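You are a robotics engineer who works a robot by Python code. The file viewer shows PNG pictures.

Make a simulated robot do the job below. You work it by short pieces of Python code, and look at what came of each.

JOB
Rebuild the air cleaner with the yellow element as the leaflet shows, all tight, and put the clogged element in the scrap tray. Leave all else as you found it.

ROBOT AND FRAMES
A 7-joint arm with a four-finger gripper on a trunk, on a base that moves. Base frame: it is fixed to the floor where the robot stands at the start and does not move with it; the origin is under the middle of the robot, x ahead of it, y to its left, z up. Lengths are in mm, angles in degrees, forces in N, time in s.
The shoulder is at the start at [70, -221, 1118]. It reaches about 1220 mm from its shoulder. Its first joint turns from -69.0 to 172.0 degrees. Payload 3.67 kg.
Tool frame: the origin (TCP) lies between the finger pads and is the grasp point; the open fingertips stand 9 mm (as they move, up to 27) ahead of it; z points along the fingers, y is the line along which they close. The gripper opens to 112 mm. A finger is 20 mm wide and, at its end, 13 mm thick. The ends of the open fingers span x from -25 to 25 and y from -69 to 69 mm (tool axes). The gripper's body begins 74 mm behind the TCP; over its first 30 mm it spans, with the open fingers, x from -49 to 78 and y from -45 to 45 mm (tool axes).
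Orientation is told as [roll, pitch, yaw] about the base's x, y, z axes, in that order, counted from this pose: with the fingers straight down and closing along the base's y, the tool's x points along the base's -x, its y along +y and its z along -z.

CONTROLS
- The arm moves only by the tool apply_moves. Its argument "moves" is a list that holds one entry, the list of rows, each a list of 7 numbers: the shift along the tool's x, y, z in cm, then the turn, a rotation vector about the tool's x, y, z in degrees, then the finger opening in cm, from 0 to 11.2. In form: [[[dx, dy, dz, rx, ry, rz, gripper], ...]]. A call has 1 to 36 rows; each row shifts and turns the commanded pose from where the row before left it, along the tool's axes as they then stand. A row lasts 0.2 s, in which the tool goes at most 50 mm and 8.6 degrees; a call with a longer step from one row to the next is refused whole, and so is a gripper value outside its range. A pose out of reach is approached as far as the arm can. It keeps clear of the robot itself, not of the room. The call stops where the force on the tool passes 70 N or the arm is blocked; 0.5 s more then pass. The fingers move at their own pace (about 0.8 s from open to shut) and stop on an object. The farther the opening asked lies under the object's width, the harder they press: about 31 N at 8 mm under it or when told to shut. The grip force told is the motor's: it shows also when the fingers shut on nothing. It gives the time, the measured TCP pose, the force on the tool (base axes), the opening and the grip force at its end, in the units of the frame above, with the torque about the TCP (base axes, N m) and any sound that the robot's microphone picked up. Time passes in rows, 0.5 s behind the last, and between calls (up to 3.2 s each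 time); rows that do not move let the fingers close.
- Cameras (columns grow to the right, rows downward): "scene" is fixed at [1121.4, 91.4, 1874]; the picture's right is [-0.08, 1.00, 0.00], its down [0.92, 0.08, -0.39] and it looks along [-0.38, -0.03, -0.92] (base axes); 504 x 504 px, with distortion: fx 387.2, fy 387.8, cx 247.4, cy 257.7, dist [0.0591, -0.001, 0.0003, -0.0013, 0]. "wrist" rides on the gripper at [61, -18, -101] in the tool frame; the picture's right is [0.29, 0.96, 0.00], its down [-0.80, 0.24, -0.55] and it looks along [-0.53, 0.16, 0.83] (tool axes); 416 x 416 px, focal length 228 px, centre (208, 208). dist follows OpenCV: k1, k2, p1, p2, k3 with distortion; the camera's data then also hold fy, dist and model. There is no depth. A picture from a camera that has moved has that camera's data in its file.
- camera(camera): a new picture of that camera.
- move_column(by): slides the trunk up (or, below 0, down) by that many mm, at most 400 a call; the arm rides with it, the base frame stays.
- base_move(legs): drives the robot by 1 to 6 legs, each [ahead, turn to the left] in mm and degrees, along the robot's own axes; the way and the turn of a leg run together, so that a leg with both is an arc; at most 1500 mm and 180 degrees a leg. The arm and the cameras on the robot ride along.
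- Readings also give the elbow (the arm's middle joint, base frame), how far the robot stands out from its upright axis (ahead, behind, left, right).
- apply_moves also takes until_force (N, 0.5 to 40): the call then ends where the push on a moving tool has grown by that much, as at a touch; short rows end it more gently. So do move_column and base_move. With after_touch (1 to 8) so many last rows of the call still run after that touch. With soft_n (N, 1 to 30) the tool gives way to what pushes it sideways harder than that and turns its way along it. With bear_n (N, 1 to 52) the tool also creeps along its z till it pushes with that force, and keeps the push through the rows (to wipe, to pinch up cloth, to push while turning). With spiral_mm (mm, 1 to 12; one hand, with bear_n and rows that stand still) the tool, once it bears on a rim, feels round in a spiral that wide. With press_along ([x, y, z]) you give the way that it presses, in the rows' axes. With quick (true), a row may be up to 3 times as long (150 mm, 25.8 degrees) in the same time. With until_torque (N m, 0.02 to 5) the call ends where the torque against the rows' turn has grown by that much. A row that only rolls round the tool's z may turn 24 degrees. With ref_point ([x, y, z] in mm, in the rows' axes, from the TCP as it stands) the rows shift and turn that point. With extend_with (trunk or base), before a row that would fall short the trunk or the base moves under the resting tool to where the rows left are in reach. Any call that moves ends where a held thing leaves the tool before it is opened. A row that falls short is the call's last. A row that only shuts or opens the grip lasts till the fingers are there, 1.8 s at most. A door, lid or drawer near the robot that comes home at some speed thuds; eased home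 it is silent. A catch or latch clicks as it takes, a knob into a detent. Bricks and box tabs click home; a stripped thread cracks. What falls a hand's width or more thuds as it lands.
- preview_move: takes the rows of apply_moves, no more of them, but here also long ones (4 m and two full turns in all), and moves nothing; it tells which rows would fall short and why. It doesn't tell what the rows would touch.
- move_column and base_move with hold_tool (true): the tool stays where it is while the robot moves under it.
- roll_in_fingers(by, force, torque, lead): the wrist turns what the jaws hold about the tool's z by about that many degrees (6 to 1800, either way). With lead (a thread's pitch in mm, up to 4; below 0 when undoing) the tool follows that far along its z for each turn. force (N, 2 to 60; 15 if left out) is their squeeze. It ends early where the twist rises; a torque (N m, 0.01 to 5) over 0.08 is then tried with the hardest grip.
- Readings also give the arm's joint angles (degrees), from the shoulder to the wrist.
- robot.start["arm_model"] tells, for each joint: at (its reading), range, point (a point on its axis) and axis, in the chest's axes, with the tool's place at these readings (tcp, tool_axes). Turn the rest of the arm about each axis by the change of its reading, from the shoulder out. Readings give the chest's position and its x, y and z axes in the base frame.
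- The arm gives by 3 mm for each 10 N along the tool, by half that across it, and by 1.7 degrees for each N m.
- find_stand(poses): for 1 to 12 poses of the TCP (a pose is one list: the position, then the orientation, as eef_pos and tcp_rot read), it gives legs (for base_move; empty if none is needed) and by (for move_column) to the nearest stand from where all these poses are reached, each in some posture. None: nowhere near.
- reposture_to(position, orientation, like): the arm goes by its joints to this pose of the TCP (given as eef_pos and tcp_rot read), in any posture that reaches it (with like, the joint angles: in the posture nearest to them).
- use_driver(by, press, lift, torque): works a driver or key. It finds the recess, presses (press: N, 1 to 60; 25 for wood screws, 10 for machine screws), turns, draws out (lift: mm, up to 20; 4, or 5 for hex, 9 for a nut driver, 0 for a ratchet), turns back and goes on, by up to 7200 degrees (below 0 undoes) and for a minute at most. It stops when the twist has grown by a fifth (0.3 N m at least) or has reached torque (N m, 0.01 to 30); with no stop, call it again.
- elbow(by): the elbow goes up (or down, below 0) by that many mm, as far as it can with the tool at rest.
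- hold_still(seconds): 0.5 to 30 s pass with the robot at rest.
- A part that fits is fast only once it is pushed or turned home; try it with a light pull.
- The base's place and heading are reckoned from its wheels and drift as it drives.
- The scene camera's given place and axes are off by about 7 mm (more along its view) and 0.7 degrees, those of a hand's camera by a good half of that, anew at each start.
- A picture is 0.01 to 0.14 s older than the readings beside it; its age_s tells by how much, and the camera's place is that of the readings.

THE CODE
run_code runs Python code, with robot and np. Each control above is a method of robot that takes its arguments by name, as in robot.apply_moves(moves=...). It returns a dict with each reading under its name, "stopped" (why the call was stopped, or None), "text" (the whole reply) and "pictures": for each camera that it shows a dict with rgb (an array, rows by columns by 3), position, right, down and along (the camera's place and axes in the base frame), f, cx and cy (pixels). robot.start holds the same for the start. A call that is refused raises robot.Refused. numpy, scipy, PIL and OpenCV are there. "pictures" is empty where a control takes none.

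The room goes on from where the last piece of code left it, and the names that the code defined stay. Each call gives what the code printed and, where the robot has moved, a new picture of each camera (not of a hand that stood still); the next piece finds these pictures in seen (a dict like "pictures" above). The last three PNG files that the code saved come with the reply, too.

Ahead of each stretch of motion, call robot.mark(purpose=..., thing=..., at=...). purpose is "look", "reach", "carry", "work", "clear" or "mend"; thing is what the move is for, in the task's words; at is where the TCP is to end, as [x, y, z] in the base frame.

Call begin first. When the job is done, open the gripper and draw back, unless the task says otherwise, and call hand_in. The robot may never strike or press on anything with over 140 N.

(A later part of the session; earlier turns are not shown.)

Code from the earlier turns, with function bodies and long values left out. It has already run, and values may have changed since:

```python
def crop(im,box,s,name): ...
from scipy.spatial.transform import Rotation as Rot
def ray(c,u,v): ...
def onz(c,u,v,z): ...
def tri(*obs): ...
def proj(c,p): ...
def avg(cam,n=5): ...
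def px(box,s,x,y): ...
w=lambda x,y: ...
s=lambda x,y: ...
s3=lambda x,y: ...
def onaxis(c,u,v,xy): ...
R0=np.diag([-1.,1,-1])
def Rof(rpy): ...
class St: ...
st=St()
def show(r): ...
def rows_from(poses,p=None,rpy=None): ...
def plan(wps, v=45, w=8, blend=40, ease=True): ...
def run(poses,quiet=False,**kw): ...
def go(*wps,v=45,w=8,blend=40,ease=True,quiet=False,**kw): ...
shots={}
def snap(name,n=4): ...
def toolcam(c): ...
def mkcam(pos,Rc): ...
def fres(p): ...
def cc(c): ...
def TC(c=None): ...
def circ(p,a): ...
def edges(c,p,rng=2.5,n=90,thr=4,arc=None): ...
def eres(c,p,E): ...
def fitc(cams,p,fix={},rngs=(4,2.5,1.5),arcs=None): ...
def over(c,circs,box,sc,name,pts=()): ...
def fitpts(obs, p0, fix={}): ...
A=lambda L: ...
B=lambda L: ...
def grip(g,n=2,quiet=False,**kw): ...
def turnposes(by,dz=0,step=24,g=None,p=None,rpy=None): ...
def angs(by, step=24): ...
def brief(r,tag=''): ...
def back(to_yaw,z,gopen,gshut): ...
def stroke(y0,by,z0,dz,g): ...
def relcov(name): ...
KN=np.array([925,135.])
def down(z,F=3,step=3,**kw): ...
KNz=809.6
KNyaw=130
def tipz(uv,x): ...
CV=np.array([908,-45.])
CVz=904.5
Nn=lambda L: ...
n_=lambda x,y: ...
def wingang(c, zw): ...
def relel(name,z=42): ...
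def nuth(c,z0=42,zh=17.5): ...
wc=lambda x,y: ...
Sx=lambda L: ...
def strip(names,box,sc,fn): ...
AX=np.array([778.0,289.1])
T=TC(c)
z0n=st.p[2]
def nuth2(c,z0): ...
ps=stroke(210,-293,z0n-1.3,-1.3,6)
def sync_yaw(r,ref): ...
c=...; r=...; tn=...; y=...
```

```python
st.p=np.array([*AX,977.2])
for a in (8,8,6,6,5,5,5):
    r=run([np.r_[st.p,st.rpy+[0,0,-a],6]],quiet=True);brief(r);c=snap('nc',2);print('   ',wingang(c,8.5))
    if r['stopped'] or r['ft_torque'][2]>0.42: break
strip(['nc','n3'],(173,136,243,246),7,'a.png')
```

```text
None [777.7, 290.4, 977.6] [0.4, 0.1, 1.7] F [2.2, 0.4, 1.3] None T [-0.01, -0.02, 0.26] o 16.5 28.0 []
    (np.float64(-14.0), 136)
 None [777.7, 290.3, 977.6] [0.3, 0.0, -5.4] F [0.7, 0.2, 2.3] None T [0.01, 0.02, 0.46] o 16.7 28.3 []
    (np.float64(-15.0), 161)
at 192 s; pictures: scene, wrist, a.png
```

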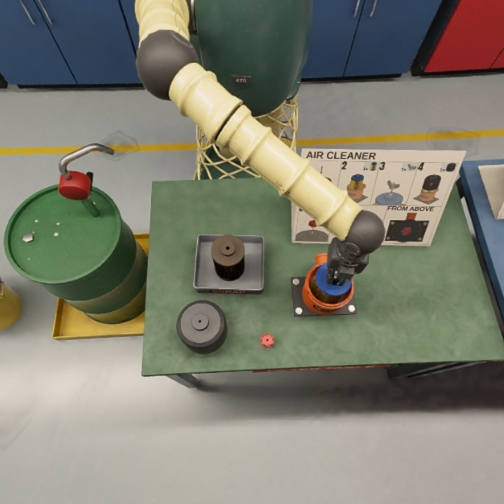

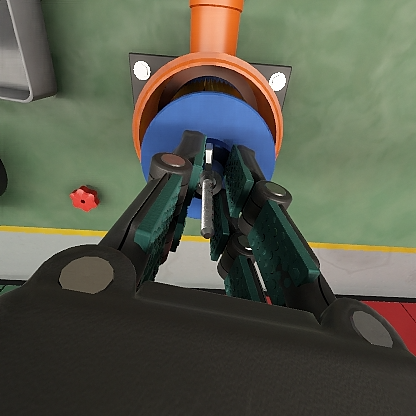

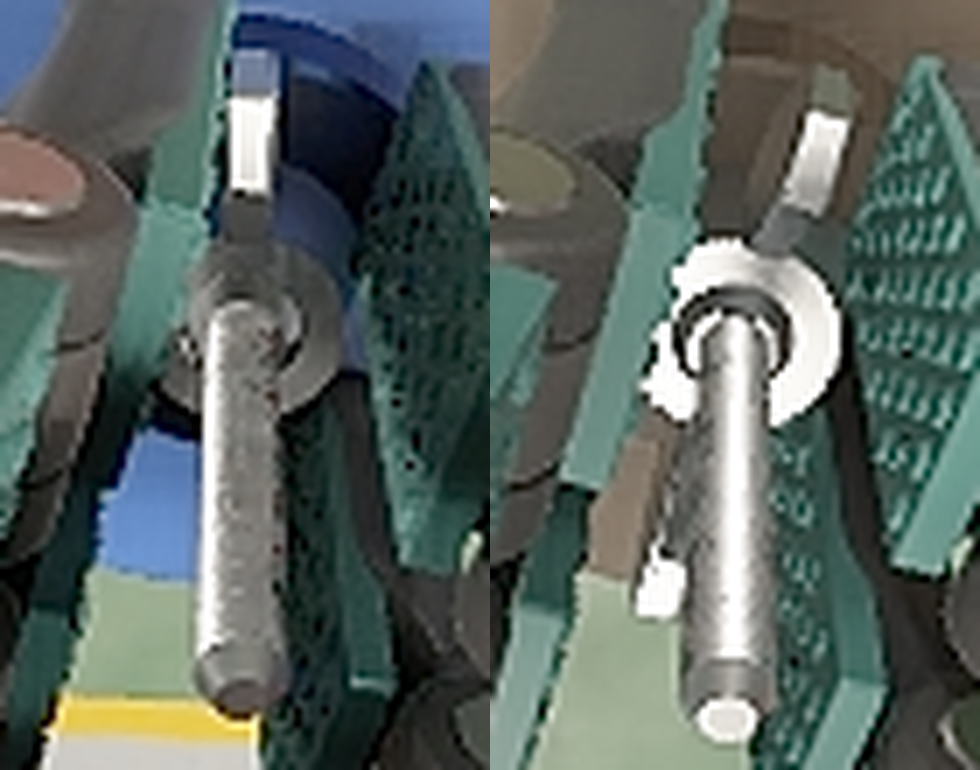

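```python
r=run([np.r_[st.p,st.rpy+[0,0,-7],6]],quiet=True);brief(r);c=snap('nc',3);print('   ',wingang(c,8.5),nuth(c,43.5,17));print(r['text'])
strip(['nc','n3'],(173,136,243,246),7,'a.png')
```

```text
None [777.7, 290.3, 977.6] [0.4, 0.0, -12.2] F [-0.4, -0.5, 0.8] None T [-0.02, -0.12, 0.69] o 16.7 28.3 []
    (np.float64(-16.0), 162) (array([ 0.1 ,  0.09, 44.  ]), np.float64(17.62), (0.35, 45), np.float64(26.38))
time: 192.6
eef_pos: [777.7, 290.3, 977.6]
tcp_rot: [0.4, 0.0, -12.2]
wrist_force: [-0.4, -0.5, 0.8]
ft_torque: [-0.02, -0.12, 0.69]
opening: 16.7
grasp_force: 28.3
joint angles: [117.9, -10.3, 55.8, 66.8, -46.3, -69.9, 72.5]
elbow: [525.8, -100.9, 1340.2]
joints allow a turn about the tool's z of: [100.0, -250.0]
trunk travel left (down, up): [-568.0, 272.0]
robot x, y, heading: [-1.5, -1.7, -0.0]
stands out: [839.0, 280.0, 350.0, 300.0]
chest position: [0.5, 0.3, 1117.9]
chest axes: [[1.0, 0.0, -0.0001], [0.0, 1.0, 0.0], [0.0001, 0.0, 1.0]]
at 193 s; pictures: scene, wrist, a.png
```

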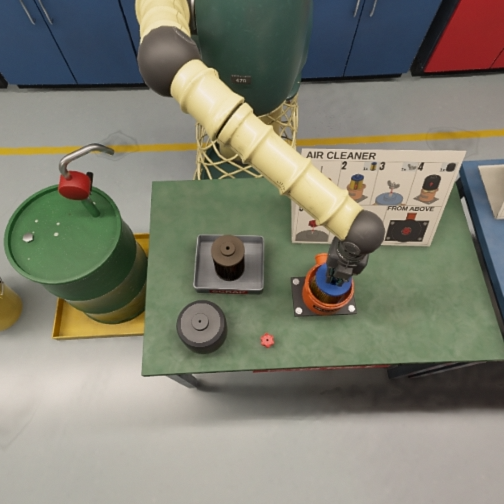

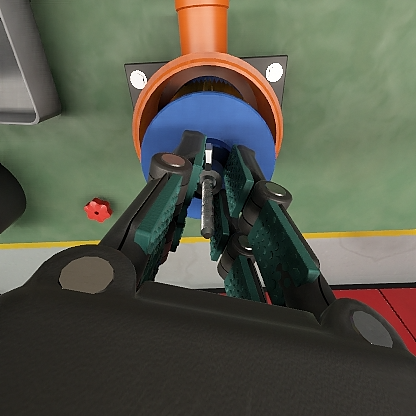

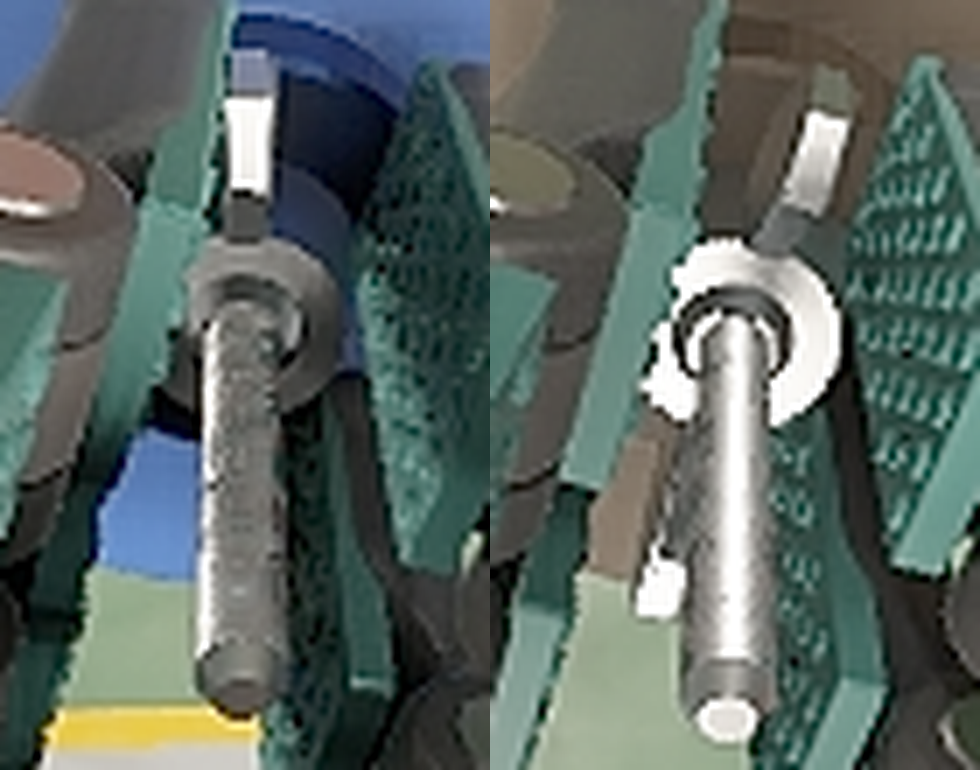

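```python
robot.mark(purpose='clear',thing='wing nut',at=[*AX,1060])
r=grip(44,1);c=snap('nd');e=nuth(c,43.5,17);print(e)
st.rpy=st.rpy+[.3,.1,0];st.p=st.p+[0,.8,0]
robot.mark(purpose='reach',thing='cover',at=[*CV,CVz])
r=go([*AX,1072,0,0,-8,58],[*CV,1000,0,0,20,58],[*CV,930,0,0,20,58],blend=[25,40],v=42)
c=snap('c6');T=TC(c);y=fitc([T],[0,0,54,51.65],{3:51.65},rngs=(4,2,1));print(y)
print(fitc([TC(shots['c5'])],[0,0,28,51.65],{3:51.65},rngs=(4,2,1)))
over(T,[y[0]],(100,40,320,260),4,'a.png');strip(['nd','n2'],(163,126,253,256),6,'b.png')
```

```text
{'stopped': None, 'time': 193.1, 'eef_pos': [778.0, 290.3, 977.1], 'tcp_rot': [0.3, 0.3, -13.1], 'wrist_force': [-0.6, 0.4, 0.8], 'ft_torque': [0.0, 0.03, -0.01], 'opening': 43.6, 'grasp_force': 0.0, 'joint angles': [118.0, -10.3, 55.6, 66.8, -46.1, -69.8, 73.3]}
    ['mean force: [-0.43, -0.45, 0.77]', "joints allow a turn about the tool's z of: [100.0, -250.0]"]
(array([ 0.47,  0.13, 43.59]), np.float64(17.42), (0.31, 51), np.float64(26.17))
{'stopped': None, 'time': 197.2, 'eef_pos': [911.4, -41.5, 929.8], 'tcp_rot': [-0.1, -0.1, 20.6], 'wrist_force': [-0.1, 0.6, 1.1], 'ft_torque': [-0.01, -0.01, -0.03], 'opening': 58.6, 'grasp_force': 0.0, 'joint angles': [111.3, 15.6, 54.5, 70.2, -59.3, -71.7, 22.4]}
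    ["joints allow a turn about the tool's z of: [190.0, -200.0]"]
(array([-0.52,  1.06, 52.74, 51.65]), 0.33, 36)
(array([ 4.000e-02, -5.300e-01,  2.789e+01,  5.165e+01]), 0.21, 68)
at 197 s; pictures: scene, wrist, a.png, b.png
```

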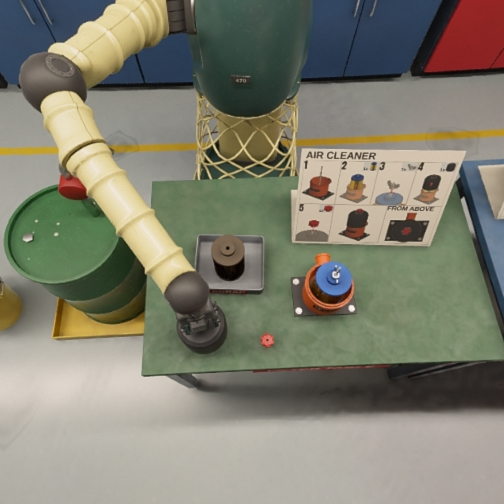

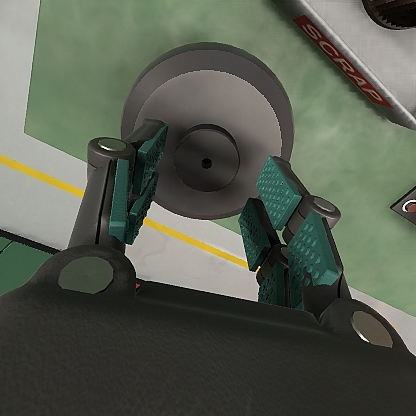

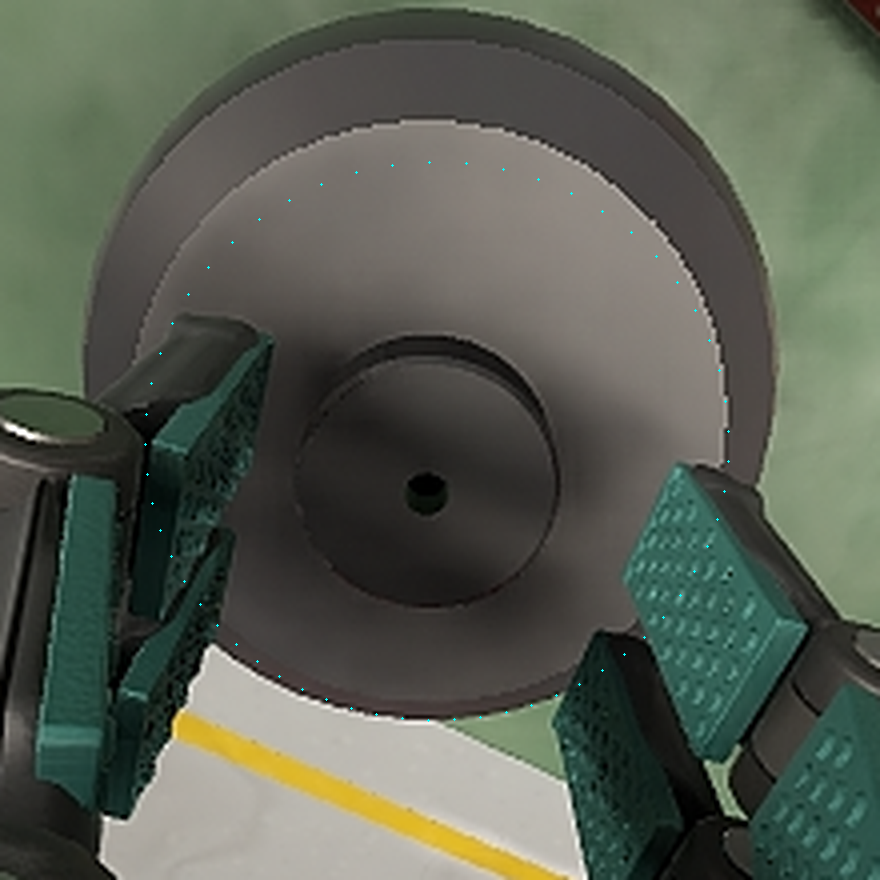

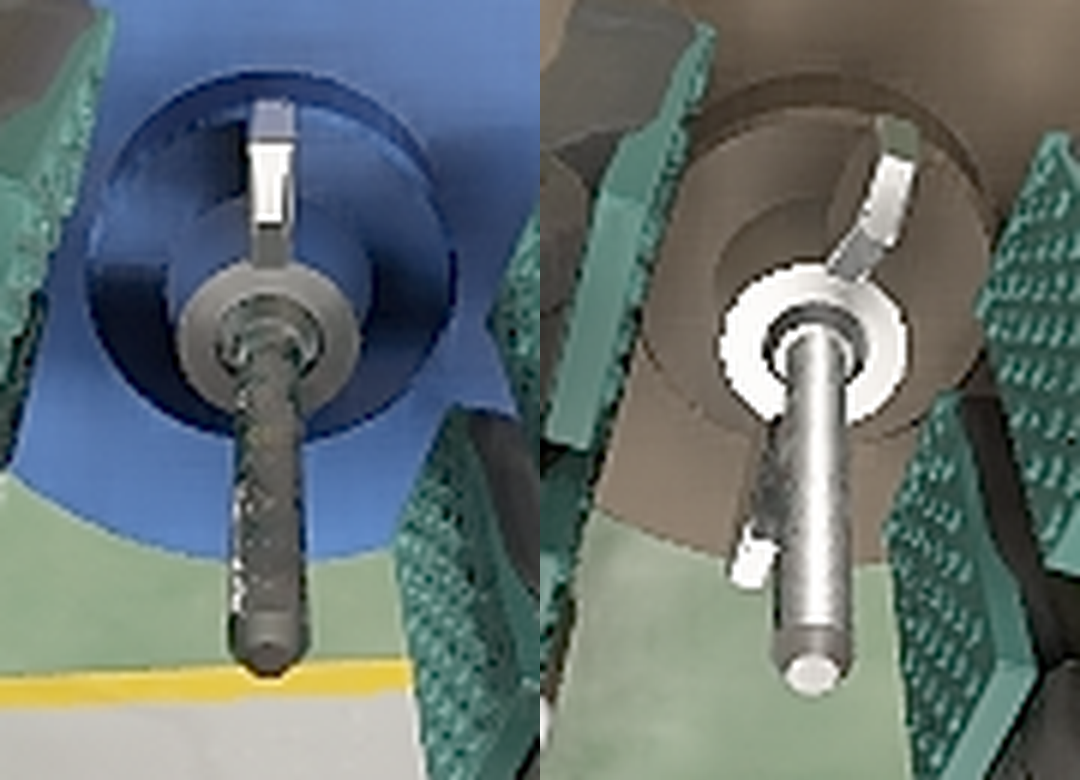

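```python
y=fitc([T],[5,-2,53.5,51.65],{3:51.65},rngs=(3,2,1));print(y)
Cc=cc(c);meas=(Cc['tcp']+np.array(r['eef_pos']))/2;print(Cc['tcp'],meas)
st.p=meas.copy();st.rpy=np.array([-.1,-.1,20.55])
tgt=meas+Rof(st.rpy)@y[0][:3];print(tgt)
if y[2]>55 and np.linalg.norm(tgt[:2]-CV)<3:
    z=tgt[2]+28.1
    r=run([np.r_[tgt[:2],zz,0,0,20,g] for zz,g in ((923,58),(912,56),(z+1,54),(z,54),(z,30))])
    c=snap('c7');T=TC(c);y=fitc([T],[0,0,28,51.65],{3:51.65},rngs=(3,2,1));print(y)
over(T,[y[0]],(100,40,320,260),4,'a.png')
```

```text
(array([ 4.04, -1.97, 52.14, 51.65]), 0.27, 74)
[912.24089876 -43.33154345 930.1087976 ] [911.82044938 -42.41577173 929.9543988 ]
[908.84620177 -45.73181686 877.81094479]
{'stopped': None, 'time': 198.5, 'eef_pos': [907.8, -46.6, 905.0], 'tcp_rot': [0.1, 0.1, 20.1], 'wrist_force': [-0.3, 0.3, 0.0], 'ft_torque': [0.04, 0.02, 0.0], 'opening': 42.3, 'grasp_force': 30.6, 'joint angles': [110.5, 15.9, 53.3, 71.3, -59.5, -69.6, 23.2]}
    ["joints allow a turn about the tool's z of: [190.0, -200.0]"]
(array([-1.34, -0.14, 28.38, 51.65]), 0.19, 59)
at 199 s; pictures: scene, wrist, a.png
```

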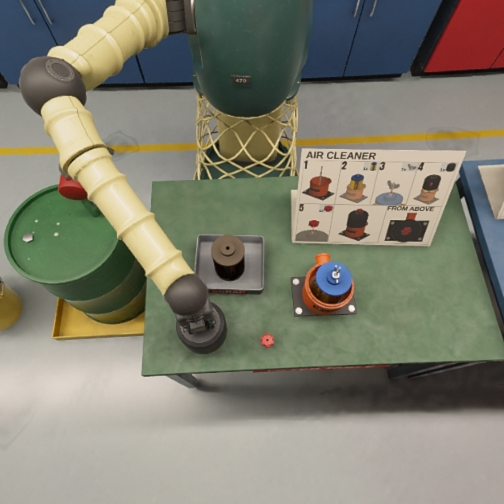

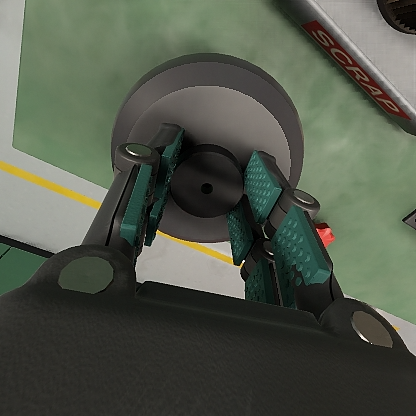

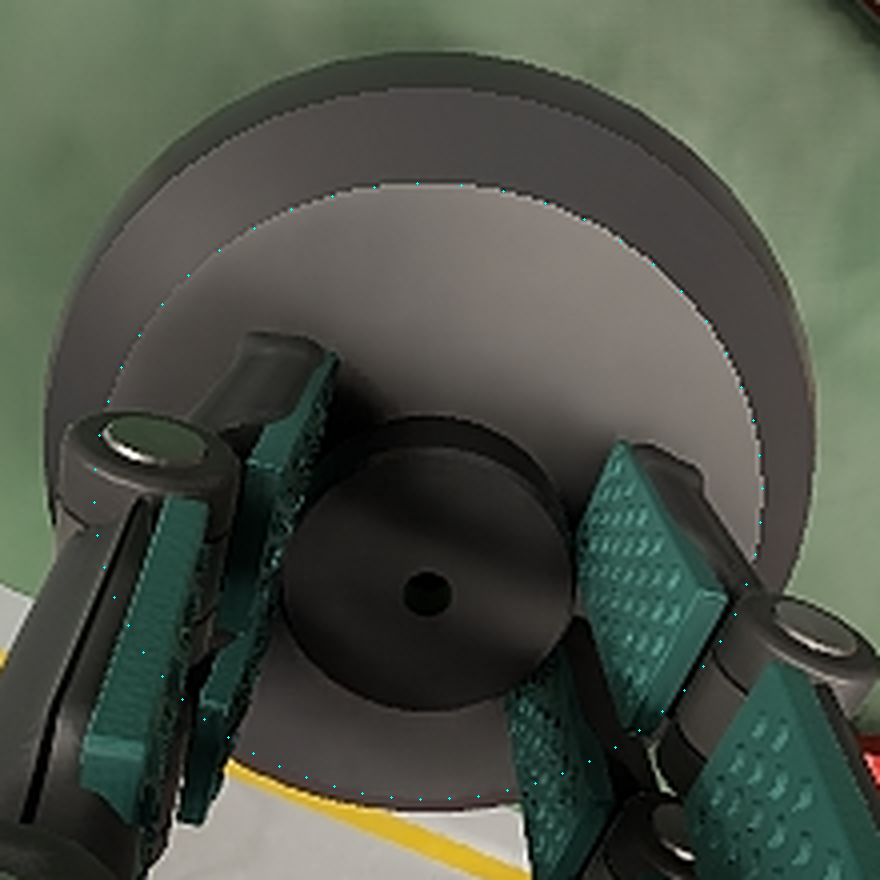

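```python
Cc=cc(c);off=(Cc['tcp']+np.array(r['eef_pos']))/2-st.p;print(off);st.p=st.p+off*.6
robot.mark(purpose='carry',thing='cover',at=[*AX,1005])
A2=np.array([778.0,289.4])-(Rof([0,0,40])@[-1.1,0,0])[:2]
r=go([*st.p[:2],1085,0,0,22,30],[812,200,1163,0,0,38,30],[*A2,1158,0,0,40,30],blend=[70,40],v=40)
c=snap('c8');T=TC(c);y=fitc([T],[0,0,28,51.65],{3:51.65},rngs=(3,2,1));print(y,cc(c)['tcp'],cc(shots['c3'])['tcp'])
def bolt(c,guess=(741.8,206.4,787.5)):
    K=cc(c);u,v=proj(K,guess)[0];g=np.asarray(c['rgb']).min(2);yy,xx=np.mgrid[:416,:416]
    m=((xx-u)**2+(yy-v)**2<12**2);wt=np.clip((g-140)/70,0,1)*m
    return (wt*xx).sum()/wt.sum(),(wt*yy).sum()/wt.sum()
for n in ('c3','c8','c2'): print(n,np.round(bolt(shots[n]),2))
strip(['c8','c3'],(100,15,315,255),2.8,'a.png');S6=avg('scene');crop(S6['rgb'],(270,190,430,330),7,'b.png')
```

```text
[-1.63436287 -1.38999478 -0.75063297]
{'stopped': None, 'time': 202.2, 'eef_pos': [775.7, 288.0, 1159.2], 'tcp_rot': [0.4, 0.2, 40.1], 'wrist_force': [0.6, -0.9, -1.8], 'ft_torque': [0.04, 0.0, -0.02], 'opening': 42.3, 'grasp_force': 30.4, 'joint angles': [122.2, -8.5, 68.3, 58.2, -48.9, -87.2, 19.1]}
    ["joints allow a turn about the tool's z of: [150.0, -200.0]"]
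(array([-1.33, -0.09, 28.59, 51.65]), 0.16, 71) [ 777.88688758  286.54619049 1158.76452076] [ 778.91635749  289.36453864 1157.89041853]
c3 [199.15  38.03]
c8 [198.08  40.06]
c2 [194.54  30.34]
at 202 s; pictures: scene, wrist, a.png, b.png
```

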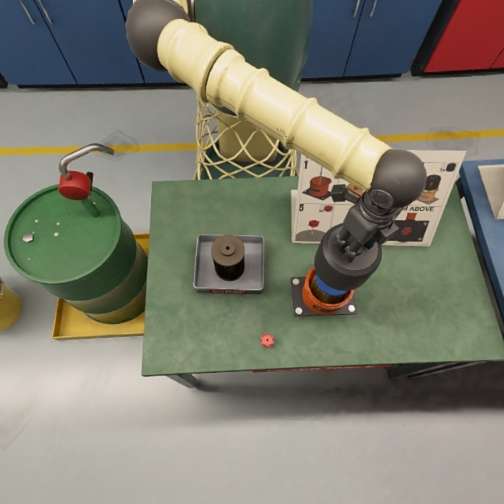

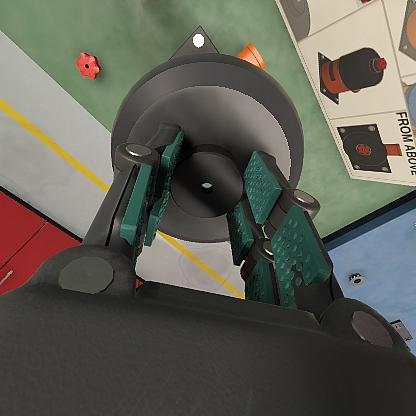

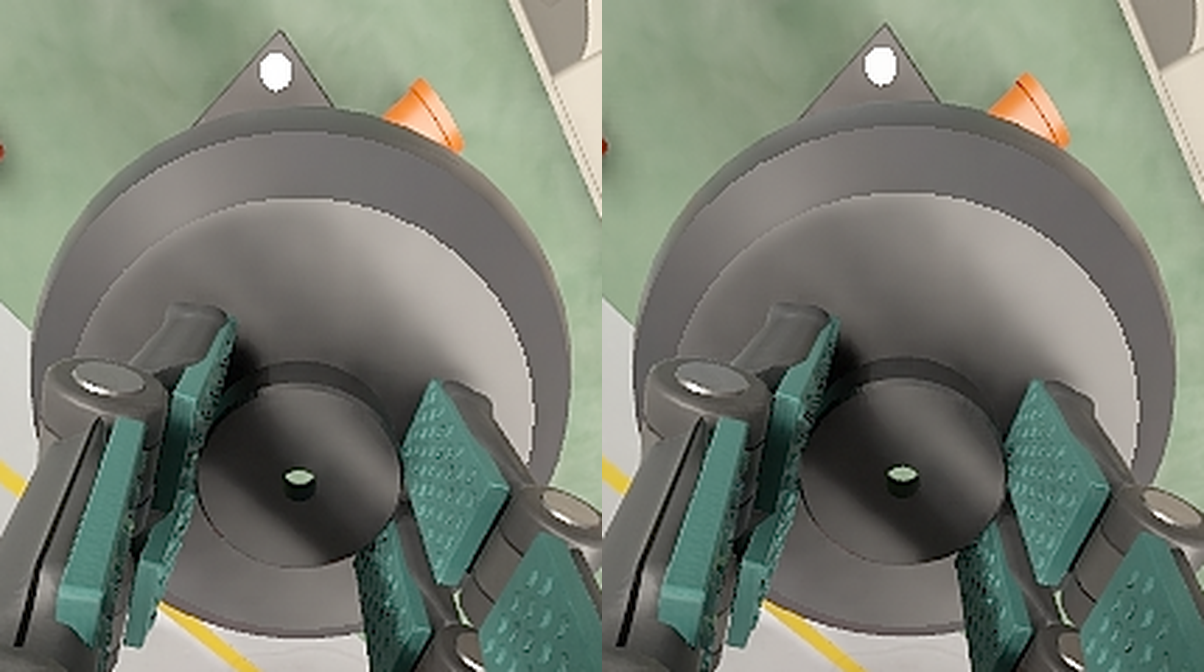

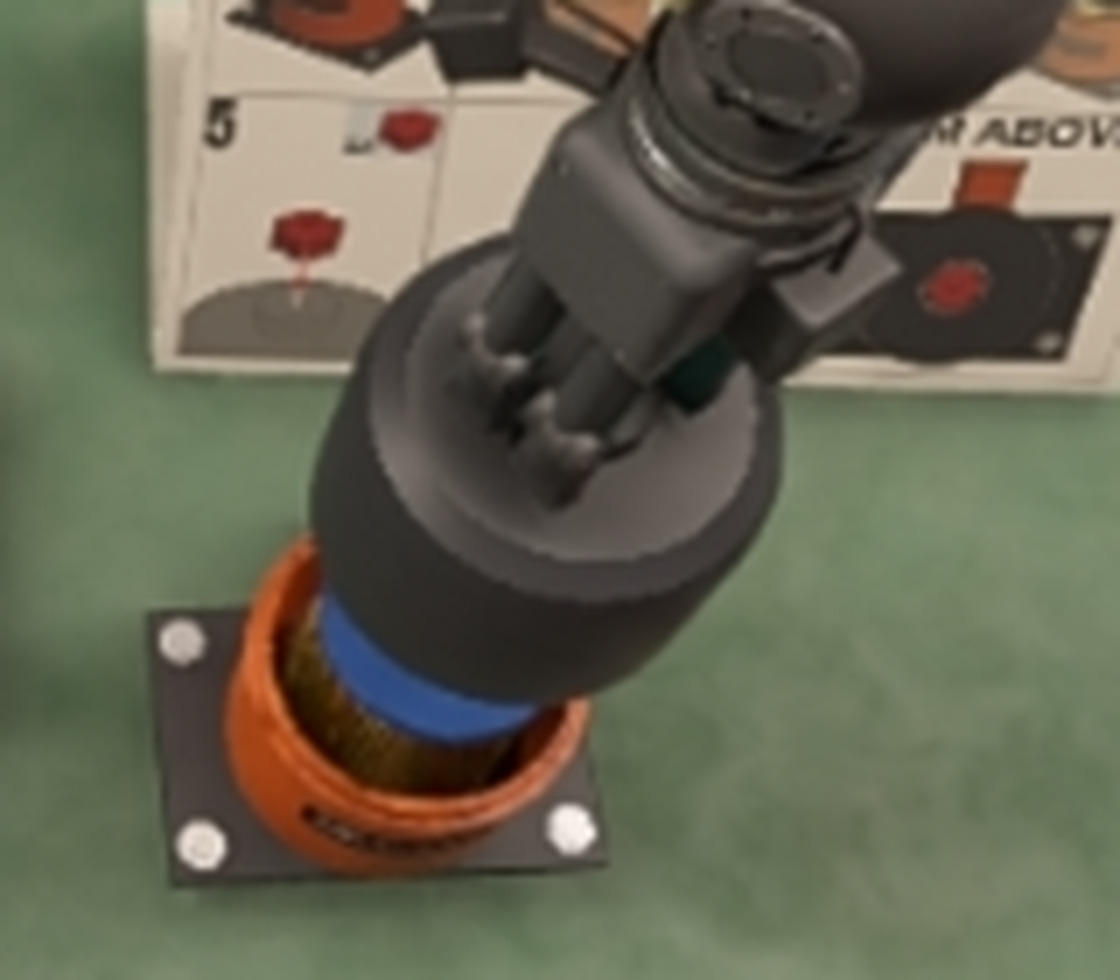

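```python
def rpyof(R): return Rot.from_matrix(R@R0.T).as_euler('xyz',degrees=True)
print(rpyof(cc(c)['R']),rpyof(cc(shots['c3'])['R']),rpyof(cc(shots['c2'])['R']))
e=(rpyof(cc(c)['R'])+np.array(r['tcp_rot']))/2-[0,0,40]
st.p=st.p+[-.4,-1.2,.6];st.rpy=st.rpy+e*.7
r=go([*A2,1036,0,0,40,30],v=26)
c=snap('c9');K=cc(c);print(K['tcp'],rpyof(K['R']))
def boltw(c): return onz(cc(c),*bolt(c),787.5)
Bs=[]
for n in ('k2','k3','k4','c1','c2','c3','y6','y7'):
    s_=shots[n];K_=cc(s_);Bs.append(boltw(s_)[:2]);print(n,(boltw(s_)-K_['tcp'])[:2].round(2))
print('now',(boltw(c)-K['tcp'])[:2].round(2),np.mean(Bs,0))
```

```text
[ 0.36046618  0.23630265 40.04769001] [ 1.71937716e-01 -3.37486324e-02  3.99924143e+01] [-2.96523939e-03  8.23258608e-02  3.98822971e+01]
{'stopped': None, 'time': 204.1, 'eef_pos': [778.8, 289.4, 1035.8], 'tcp_rot': [0.2, -0.1, 40.1], 'wrist_force': [-0.3, 0.6, -1.5], 'ft_torque': [-0.01, 0.01, 0.01], 'opening': 42.3, 'grasp_force': 30.9, 'joint angles': [116.8, -7.8, 64.5, 65.0, -52.7, -77.7, 22.4]}
    ["joints allow a turn about the tool's z of: [150.0, -200.0]"]
[ 778.17934077  288.05770712 1035.04937949] [ 0.21790616 -0.16883847 39.95714318]
k2 [-25.01 -73.72]
k3 [-34.09 -80.38]
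k4 [-34.39 -80.51]
c1 [-34.73 -80.15]
c2 [-34.77 -80.28]
c3 [-35.35 -79.53]
y6 [-34.88 -82.03]
y7 [-34.97 -81.76]
now [-35.41 -79.66] [743.62460317 208.18779104]
at 204 s; pictures: scene, wrist
```

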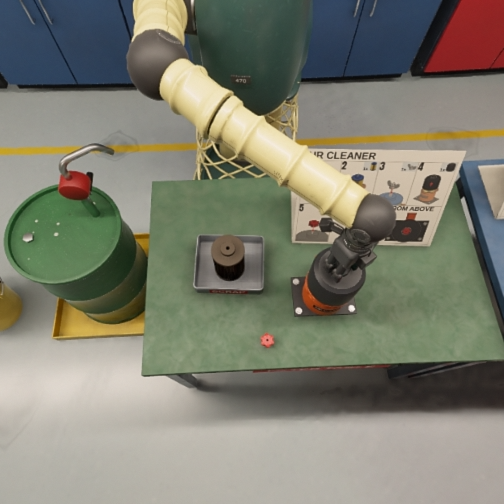

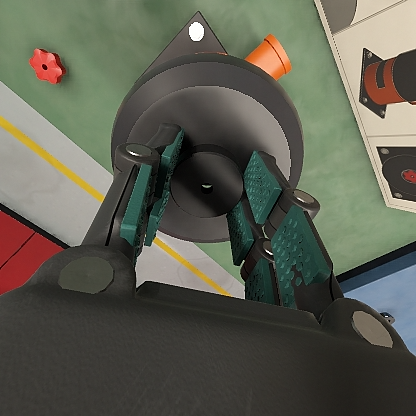

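```python
st.p=st.p+[1.25,0.05,-.3];st.rpy=st.rpy+[.1,-.1,0]
ps=[np.r_[A2,z,0,0,40,30] for z in np.arange(1033,997,-3.5)]
r=run(ps,until_force=7)
if r['stopped']: st.p[2]=r['eef_pos'][2]
c=snap('c10');T=TC(c);y=fitc([T],[0,0,28,51.65],{3:51.65},rngs=(3,2,1));print(y,cc(c)['tcp'],(boltw(c)-cc(c)['tcp'])[:2])
strip(['c10','c2'],(160,130,256,240),6,'a.png');S7=avg('scene');crop(S7['rgb'],(270,190,430,330),7,'b.png')
```

```text
{'stopped': "stopped in row 11: the force on the tool changed by as much as was asked; the commanded pose now lies on the row's line, as far along as the tool got", 'time': 206.9, 'eef_pos': [777.1, 288.9, 1005.5], 'tcp_rot': [-0.3, 0.1, 40.0], 'wrist_force': [0.8, -0.9, -1.0], 'ft_torque': [-0.04, -0.01, -0.06], 'opening': 41.5, 'grasp_force': 30.9, 'joint angles': [115.4, -8.1, 63.3, 65.9, -53.8, -75.9, 23.2]}
    ["joints allow a turn about the tool's z of: [140.0, -200.0]", "stopped in row 11: the force on the tool changed by as much as was asked; the commanded pose now lies on the row's line, as far along as the tool got"]
(array([-1.030e+00, -4.000e-02,  2.835e+01,  5.165e+01]), 0.19, 66) [ 777.56962016  288.15053134 1005.45279927] [-34.5870021  -80.57052607]
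at 207 s; pictures: scene, wrist, a.png, b.png
```

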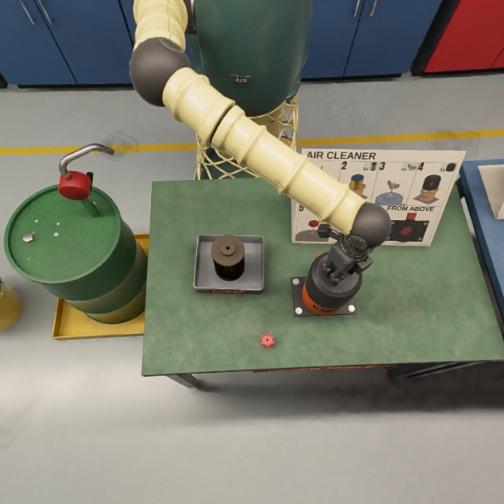

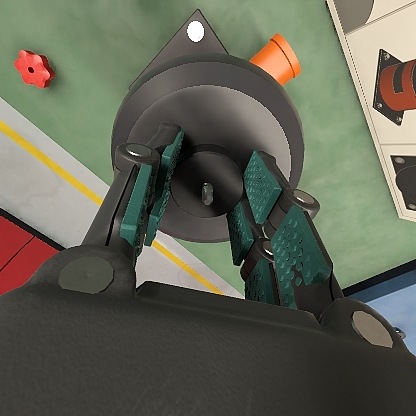

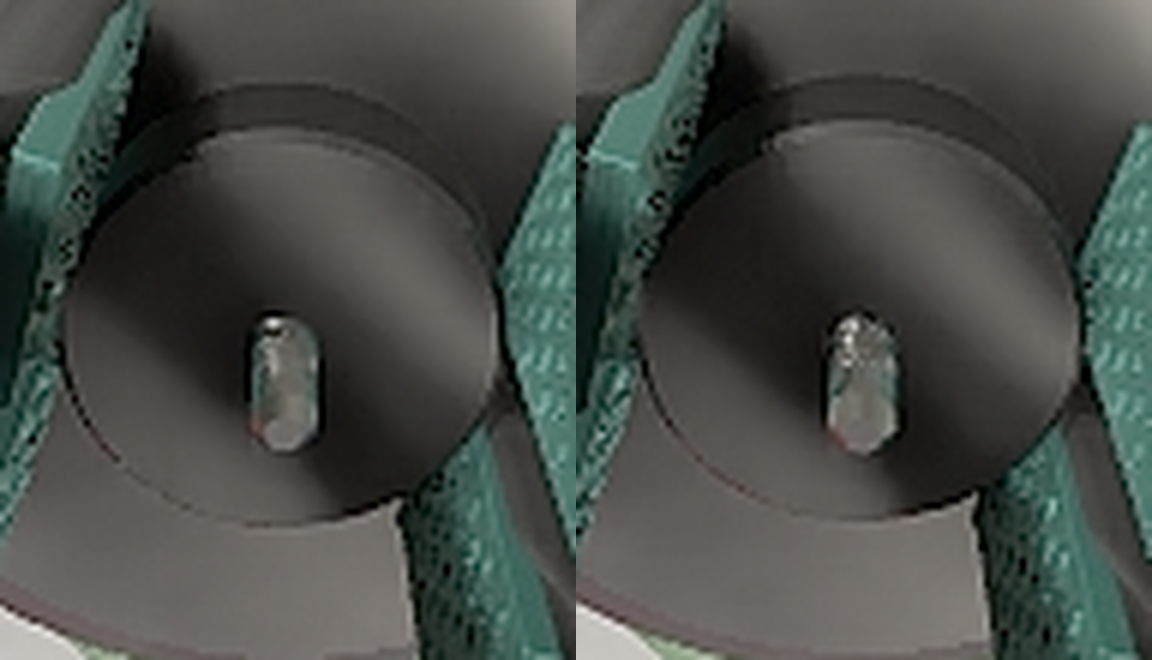

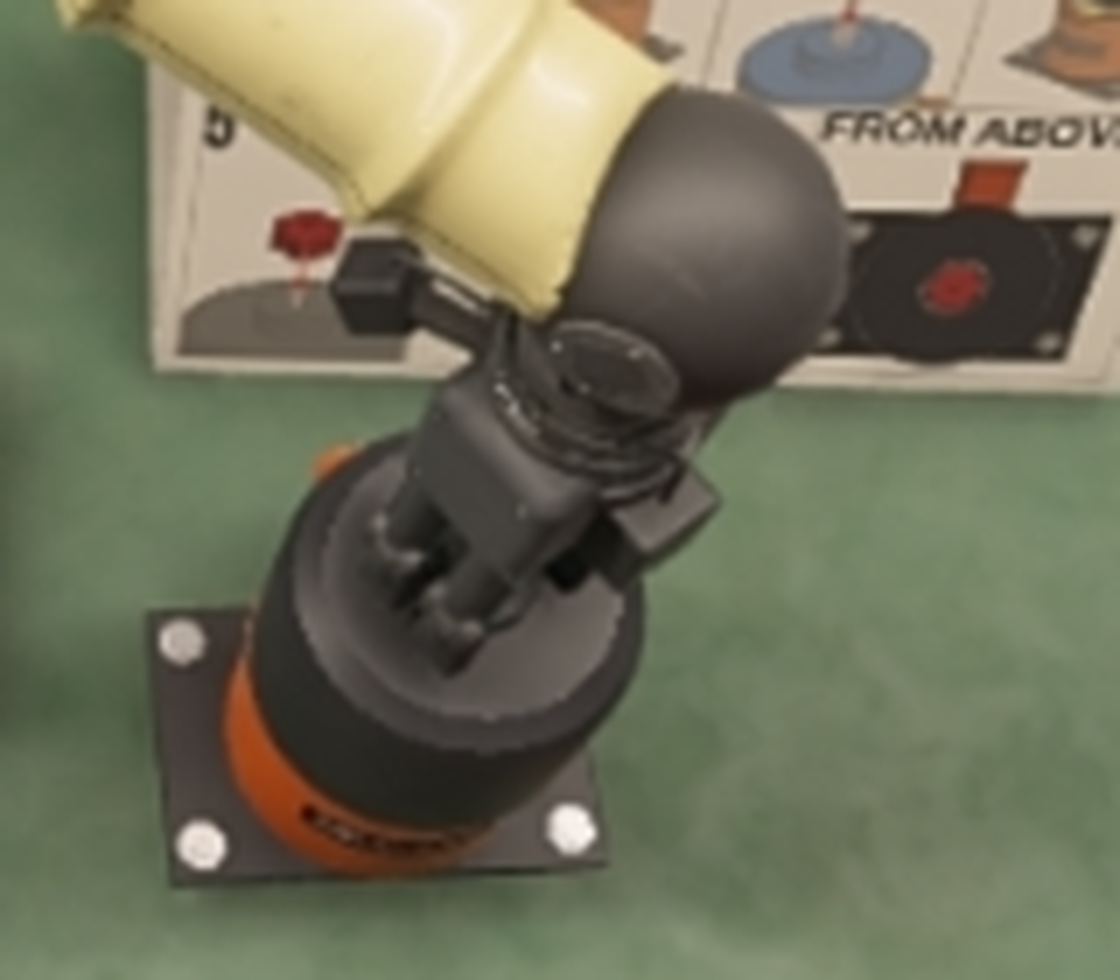

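```python
robot.mark(purpose='clear',thing='cover',at=[*AX,1060])
r=grip(58,1,quiet=True);c=snap('c11')
robot.mark(purpose='reach',thing='red knob',at=[*KN,KNz])
r=go([*A2,1075,0,0,50,56],[*KN,1030,0,0,95,54],[*KN,880,0,0,128,54],[*KN,838,0,0,KNyaw,54],blend=[25,60,15],v=42)
c=snap('k11');T=TC(c)
h0=fitc([TC(shots['k10'])],[0,0,11,3.3],{2:11},rngs=(3,1.5,1));print(h0)
h=fitc([T],[0,0,39,3.3],{2:r['eef_pos'][2]-KNz+11},rngs=(4,2,1));print(h,cc(c)['tcp'],rpyof(cc(c)['R']))
over(T,[h[0]],(140,100,280,240),6,'a.png')
```

```text
{'stopped': None, 'time': 211.0, 'eef_pos': [924.7, 135.7, 839.1], 'tcp_rot': [0.2, 0.3, 130.0], 'wrist_force': [-0.1, 1.0, 0.1], 'ft_torque': [0.01, 0.01, 0.01], 'opening': 54.7, 'grasp_force': 0.0, 'joint angles': [97.1, 0.2, 65.7, 52.8, -69.3, -75.7, -81.6]}
    ["joints allow a turn about the tool's z of: [270.0, -90.0]"]
(array([-0.72, -0.22, 11.  ,  3.32]), 0.11, 90)
(array([-0.05,  1.17, 40.5 ,  3.15]), 0.11, 90) [927.20840769 135.2206203  840.89250033] [1.26953034e-01 2.33380987e-01 1.29976908e+02]
at 211 s; pictures: scene, wrist, a.png
```

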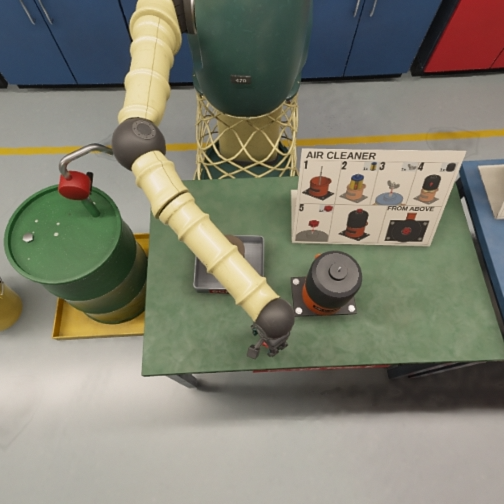

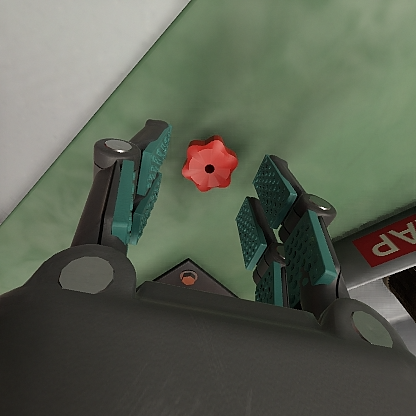

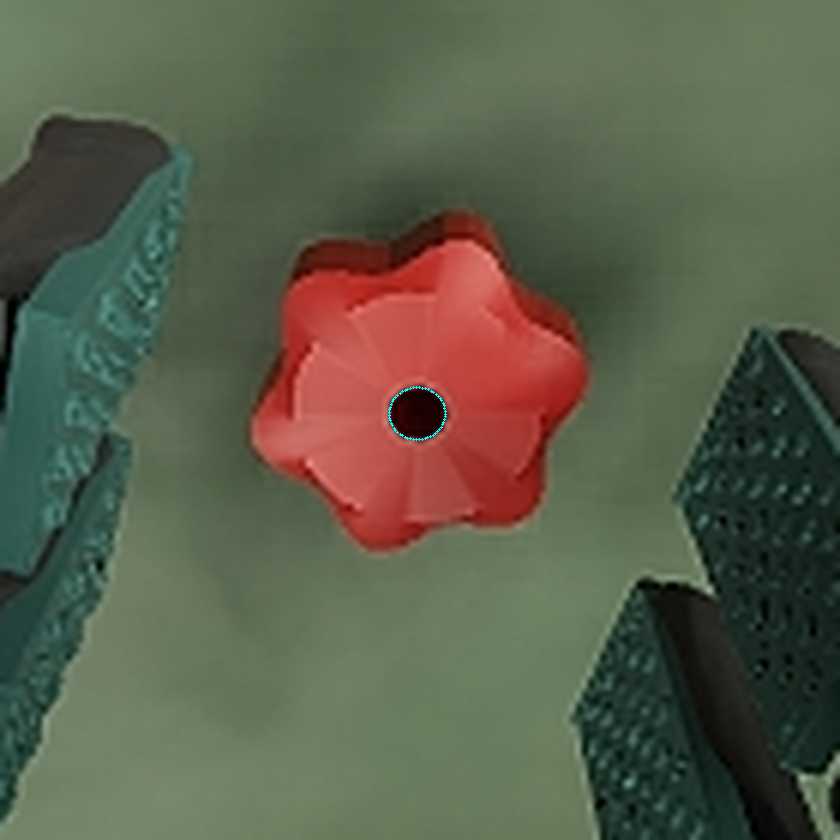

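```python
st.p=st.p+[.8,.6,1.3];st.rpy=st.rpy+[.1,.15,0]
k2=np.array([925.0,134.4])
r=run([np.r_[k2,z,0,0,KNyaw,g] for z,g in ((829,52),(817,50),(810,50),(808.6,50),(808.6,24))])
c=snap('k12');T=TC(c);h=fitc([T],[0,0,8.7,3.3],{2:8.7},rngs=(3,1.5,1));print(h)
if 32.5<r['opening']<34.6:
    robot.mark(purpose='carry',thing='red knob',at=[*AX,1025])
    r=go([*k2,865,0,0,135,24],[*k2,1040,0,0,175,24],[*AX,1078,0,0,212,24],[*AX,1050,0,0,217,24],blend=[12,70,18],v=40)
    c=snap('k13');T=TC(c);h=fitc([T],[0,0,8.7,3.3],{2:8.7},rngs=(3,1.5,1));print(h)
    y=fitc([T],[0,0,73,51.65],{3:51.65},rngs=(3,2,1));print(y,cc(c)['tcp'],rpyof(cc(c)['R']))
    over(T,[h[0],y[0]],(120,60,300,240),5,'a.png',pts=[[0,0,44.5]])
```

```text
{'stopped': None, 'time': 212.4, 'eef_pos': [923.2, 135.6, 806.7], 'tcp_rot': [0.2, 0.3, 130.0], 'wrist_force': [-0.8, 0.7, -0.6], 'ft_torque': [-0.01, 0.01, 0.02], 'opening': 33.4, 'grasp_force': 26.5, 'joint angles': [95.5, -0.1, 64.3, 52.5, -69.5, -73.7, -81.7]}
    ["joints allow a turn about the tool's z of: [270.0, -90.0]"]
(array([ 0.32, -0.33,  8.7 ,  3.23]), 0.18, 90)
{'stopped': None, 'time': 216.0, 'eef_pos': [775.2, 289.1, 1050.7], 'tcp_rot': [0.2, 0.0, -143.1], 'wrist_force': [0.3, 0.2, 0.2], 'ft_torque': [-0.01, -0.03, 0.01], 'opening': 33.4, 'grasp_force': 27.0, 'joint angles': [108.6, -4.9, 79.8, 64.8, -68.5, -87.7, -149.4]}
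    ["joints allow a turn about the tool's z of: [290.0, -20.0]"]
(array([ 0.33, -0.37,  8.7 ,  3.32]), 0.15, 90)
(array([ 2.33,  0.67, 71.7 , 51.65]), 0.23, 63) [ 776.94732842  288.64499904 1050.21257141] [ 2.92612929e-01  7.58566599e-02 -1.43095437e+02]
at 216 s; pictures: scene, wrist, a.png
```

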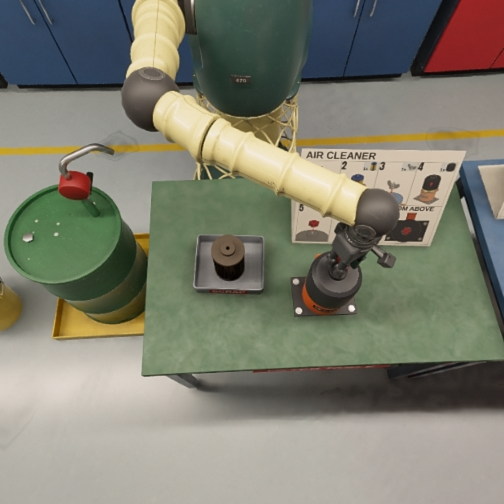

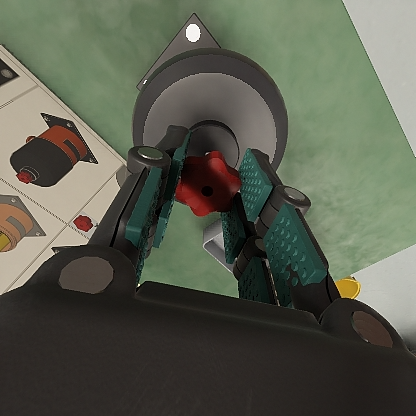

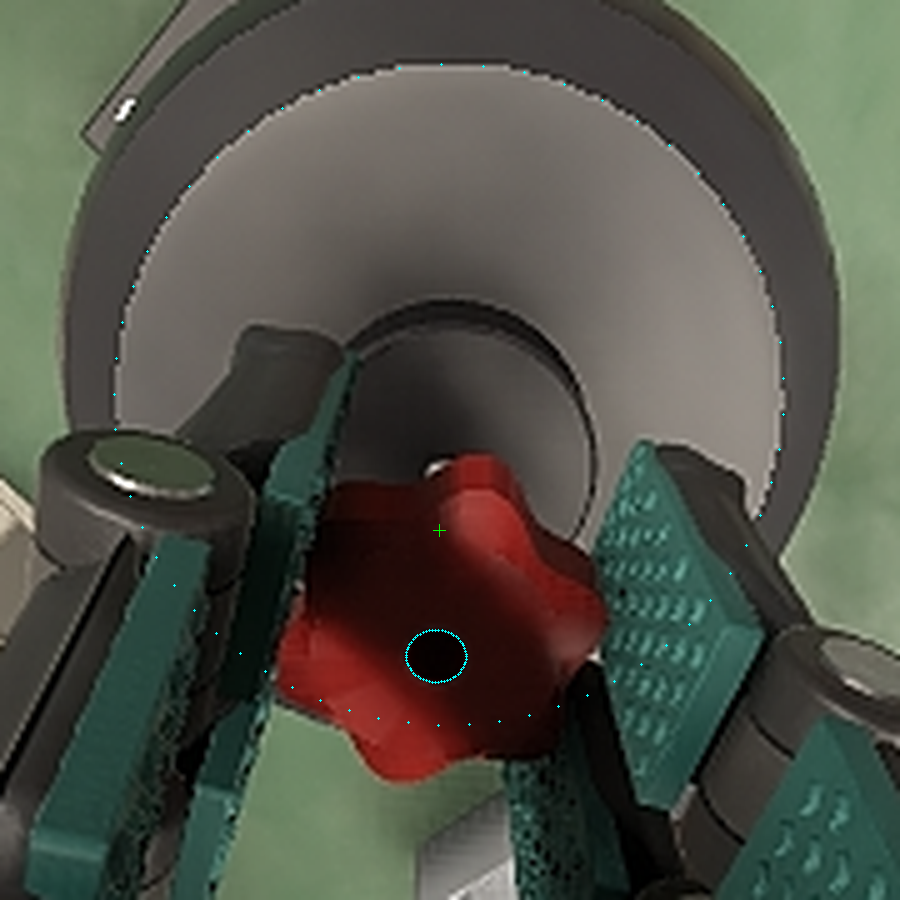

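```python
st.p=st.p-[1.85,.25,0];st.rpy=st.rpy+[.15,0,0]
ps=[np.r_[AX,z,0,0,217,24] for z in np.arange(1047,1017,-3)]
r=run(ps,until_force=4)
if r['stopped']: st.p[2]=r['eef_pos'][2]
c=snap('k14');T=TC(c);h=fitc([T],[0,0,8.7,3.3],{2:8.7},rngs=(3,1.5,1));print(h)
y=fitc([T],[0,0,st.p[2]-977.5,51.65],{3:51.65},rngs=(3,2,1));print(y,cc(c)['tcp'],rpyof(cc(c)['R']))
over(T,[h[0],y[0]],(110,60,310,260),4.5,'a.png')
```

```text
{'stopped': "stopped in row 6: the force on the tool changed by as much as was asked; the commanded pose now lies on the row's line, as far along as the tool got", 'time': 217.8, 'eef_pos': [779.3, 289.6, 1037.3], 'tcp_rot': [0.2, 0.0, -143.1], 'wrist_force': [-0.9, 0.3, 0.6], 'ft_torque': [-0.02, 0.01, -0.02], 'opening': 33.4, 'grasp_force': 27.1, 'joint angles': [108.0, -5.0, 78.9, 64.7, -68.6, -86.7, -149.5]}
    ["joints allow a turn about the tool's z of: [290.0, -20.0]", "stopped in row 6: the force on the tool changed by as much as was asked; the commanded pose now lies on the row's line, as far along as the tool got"]
(array([ 0.34, -0.37,  8.7 ,  3.31]), 0.2, 90)
(array([ 2.000e-02, -6.300e-01,  5.897e+01,  5.165e+01]), 0.23, 75) [ 779.81183626  290.27346612 1036.18449518] [ 1.55254187e-01  6.07775823e-02 -1.43172707e+02]
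at 218 s; pictures: scene, wrist, a.png
```

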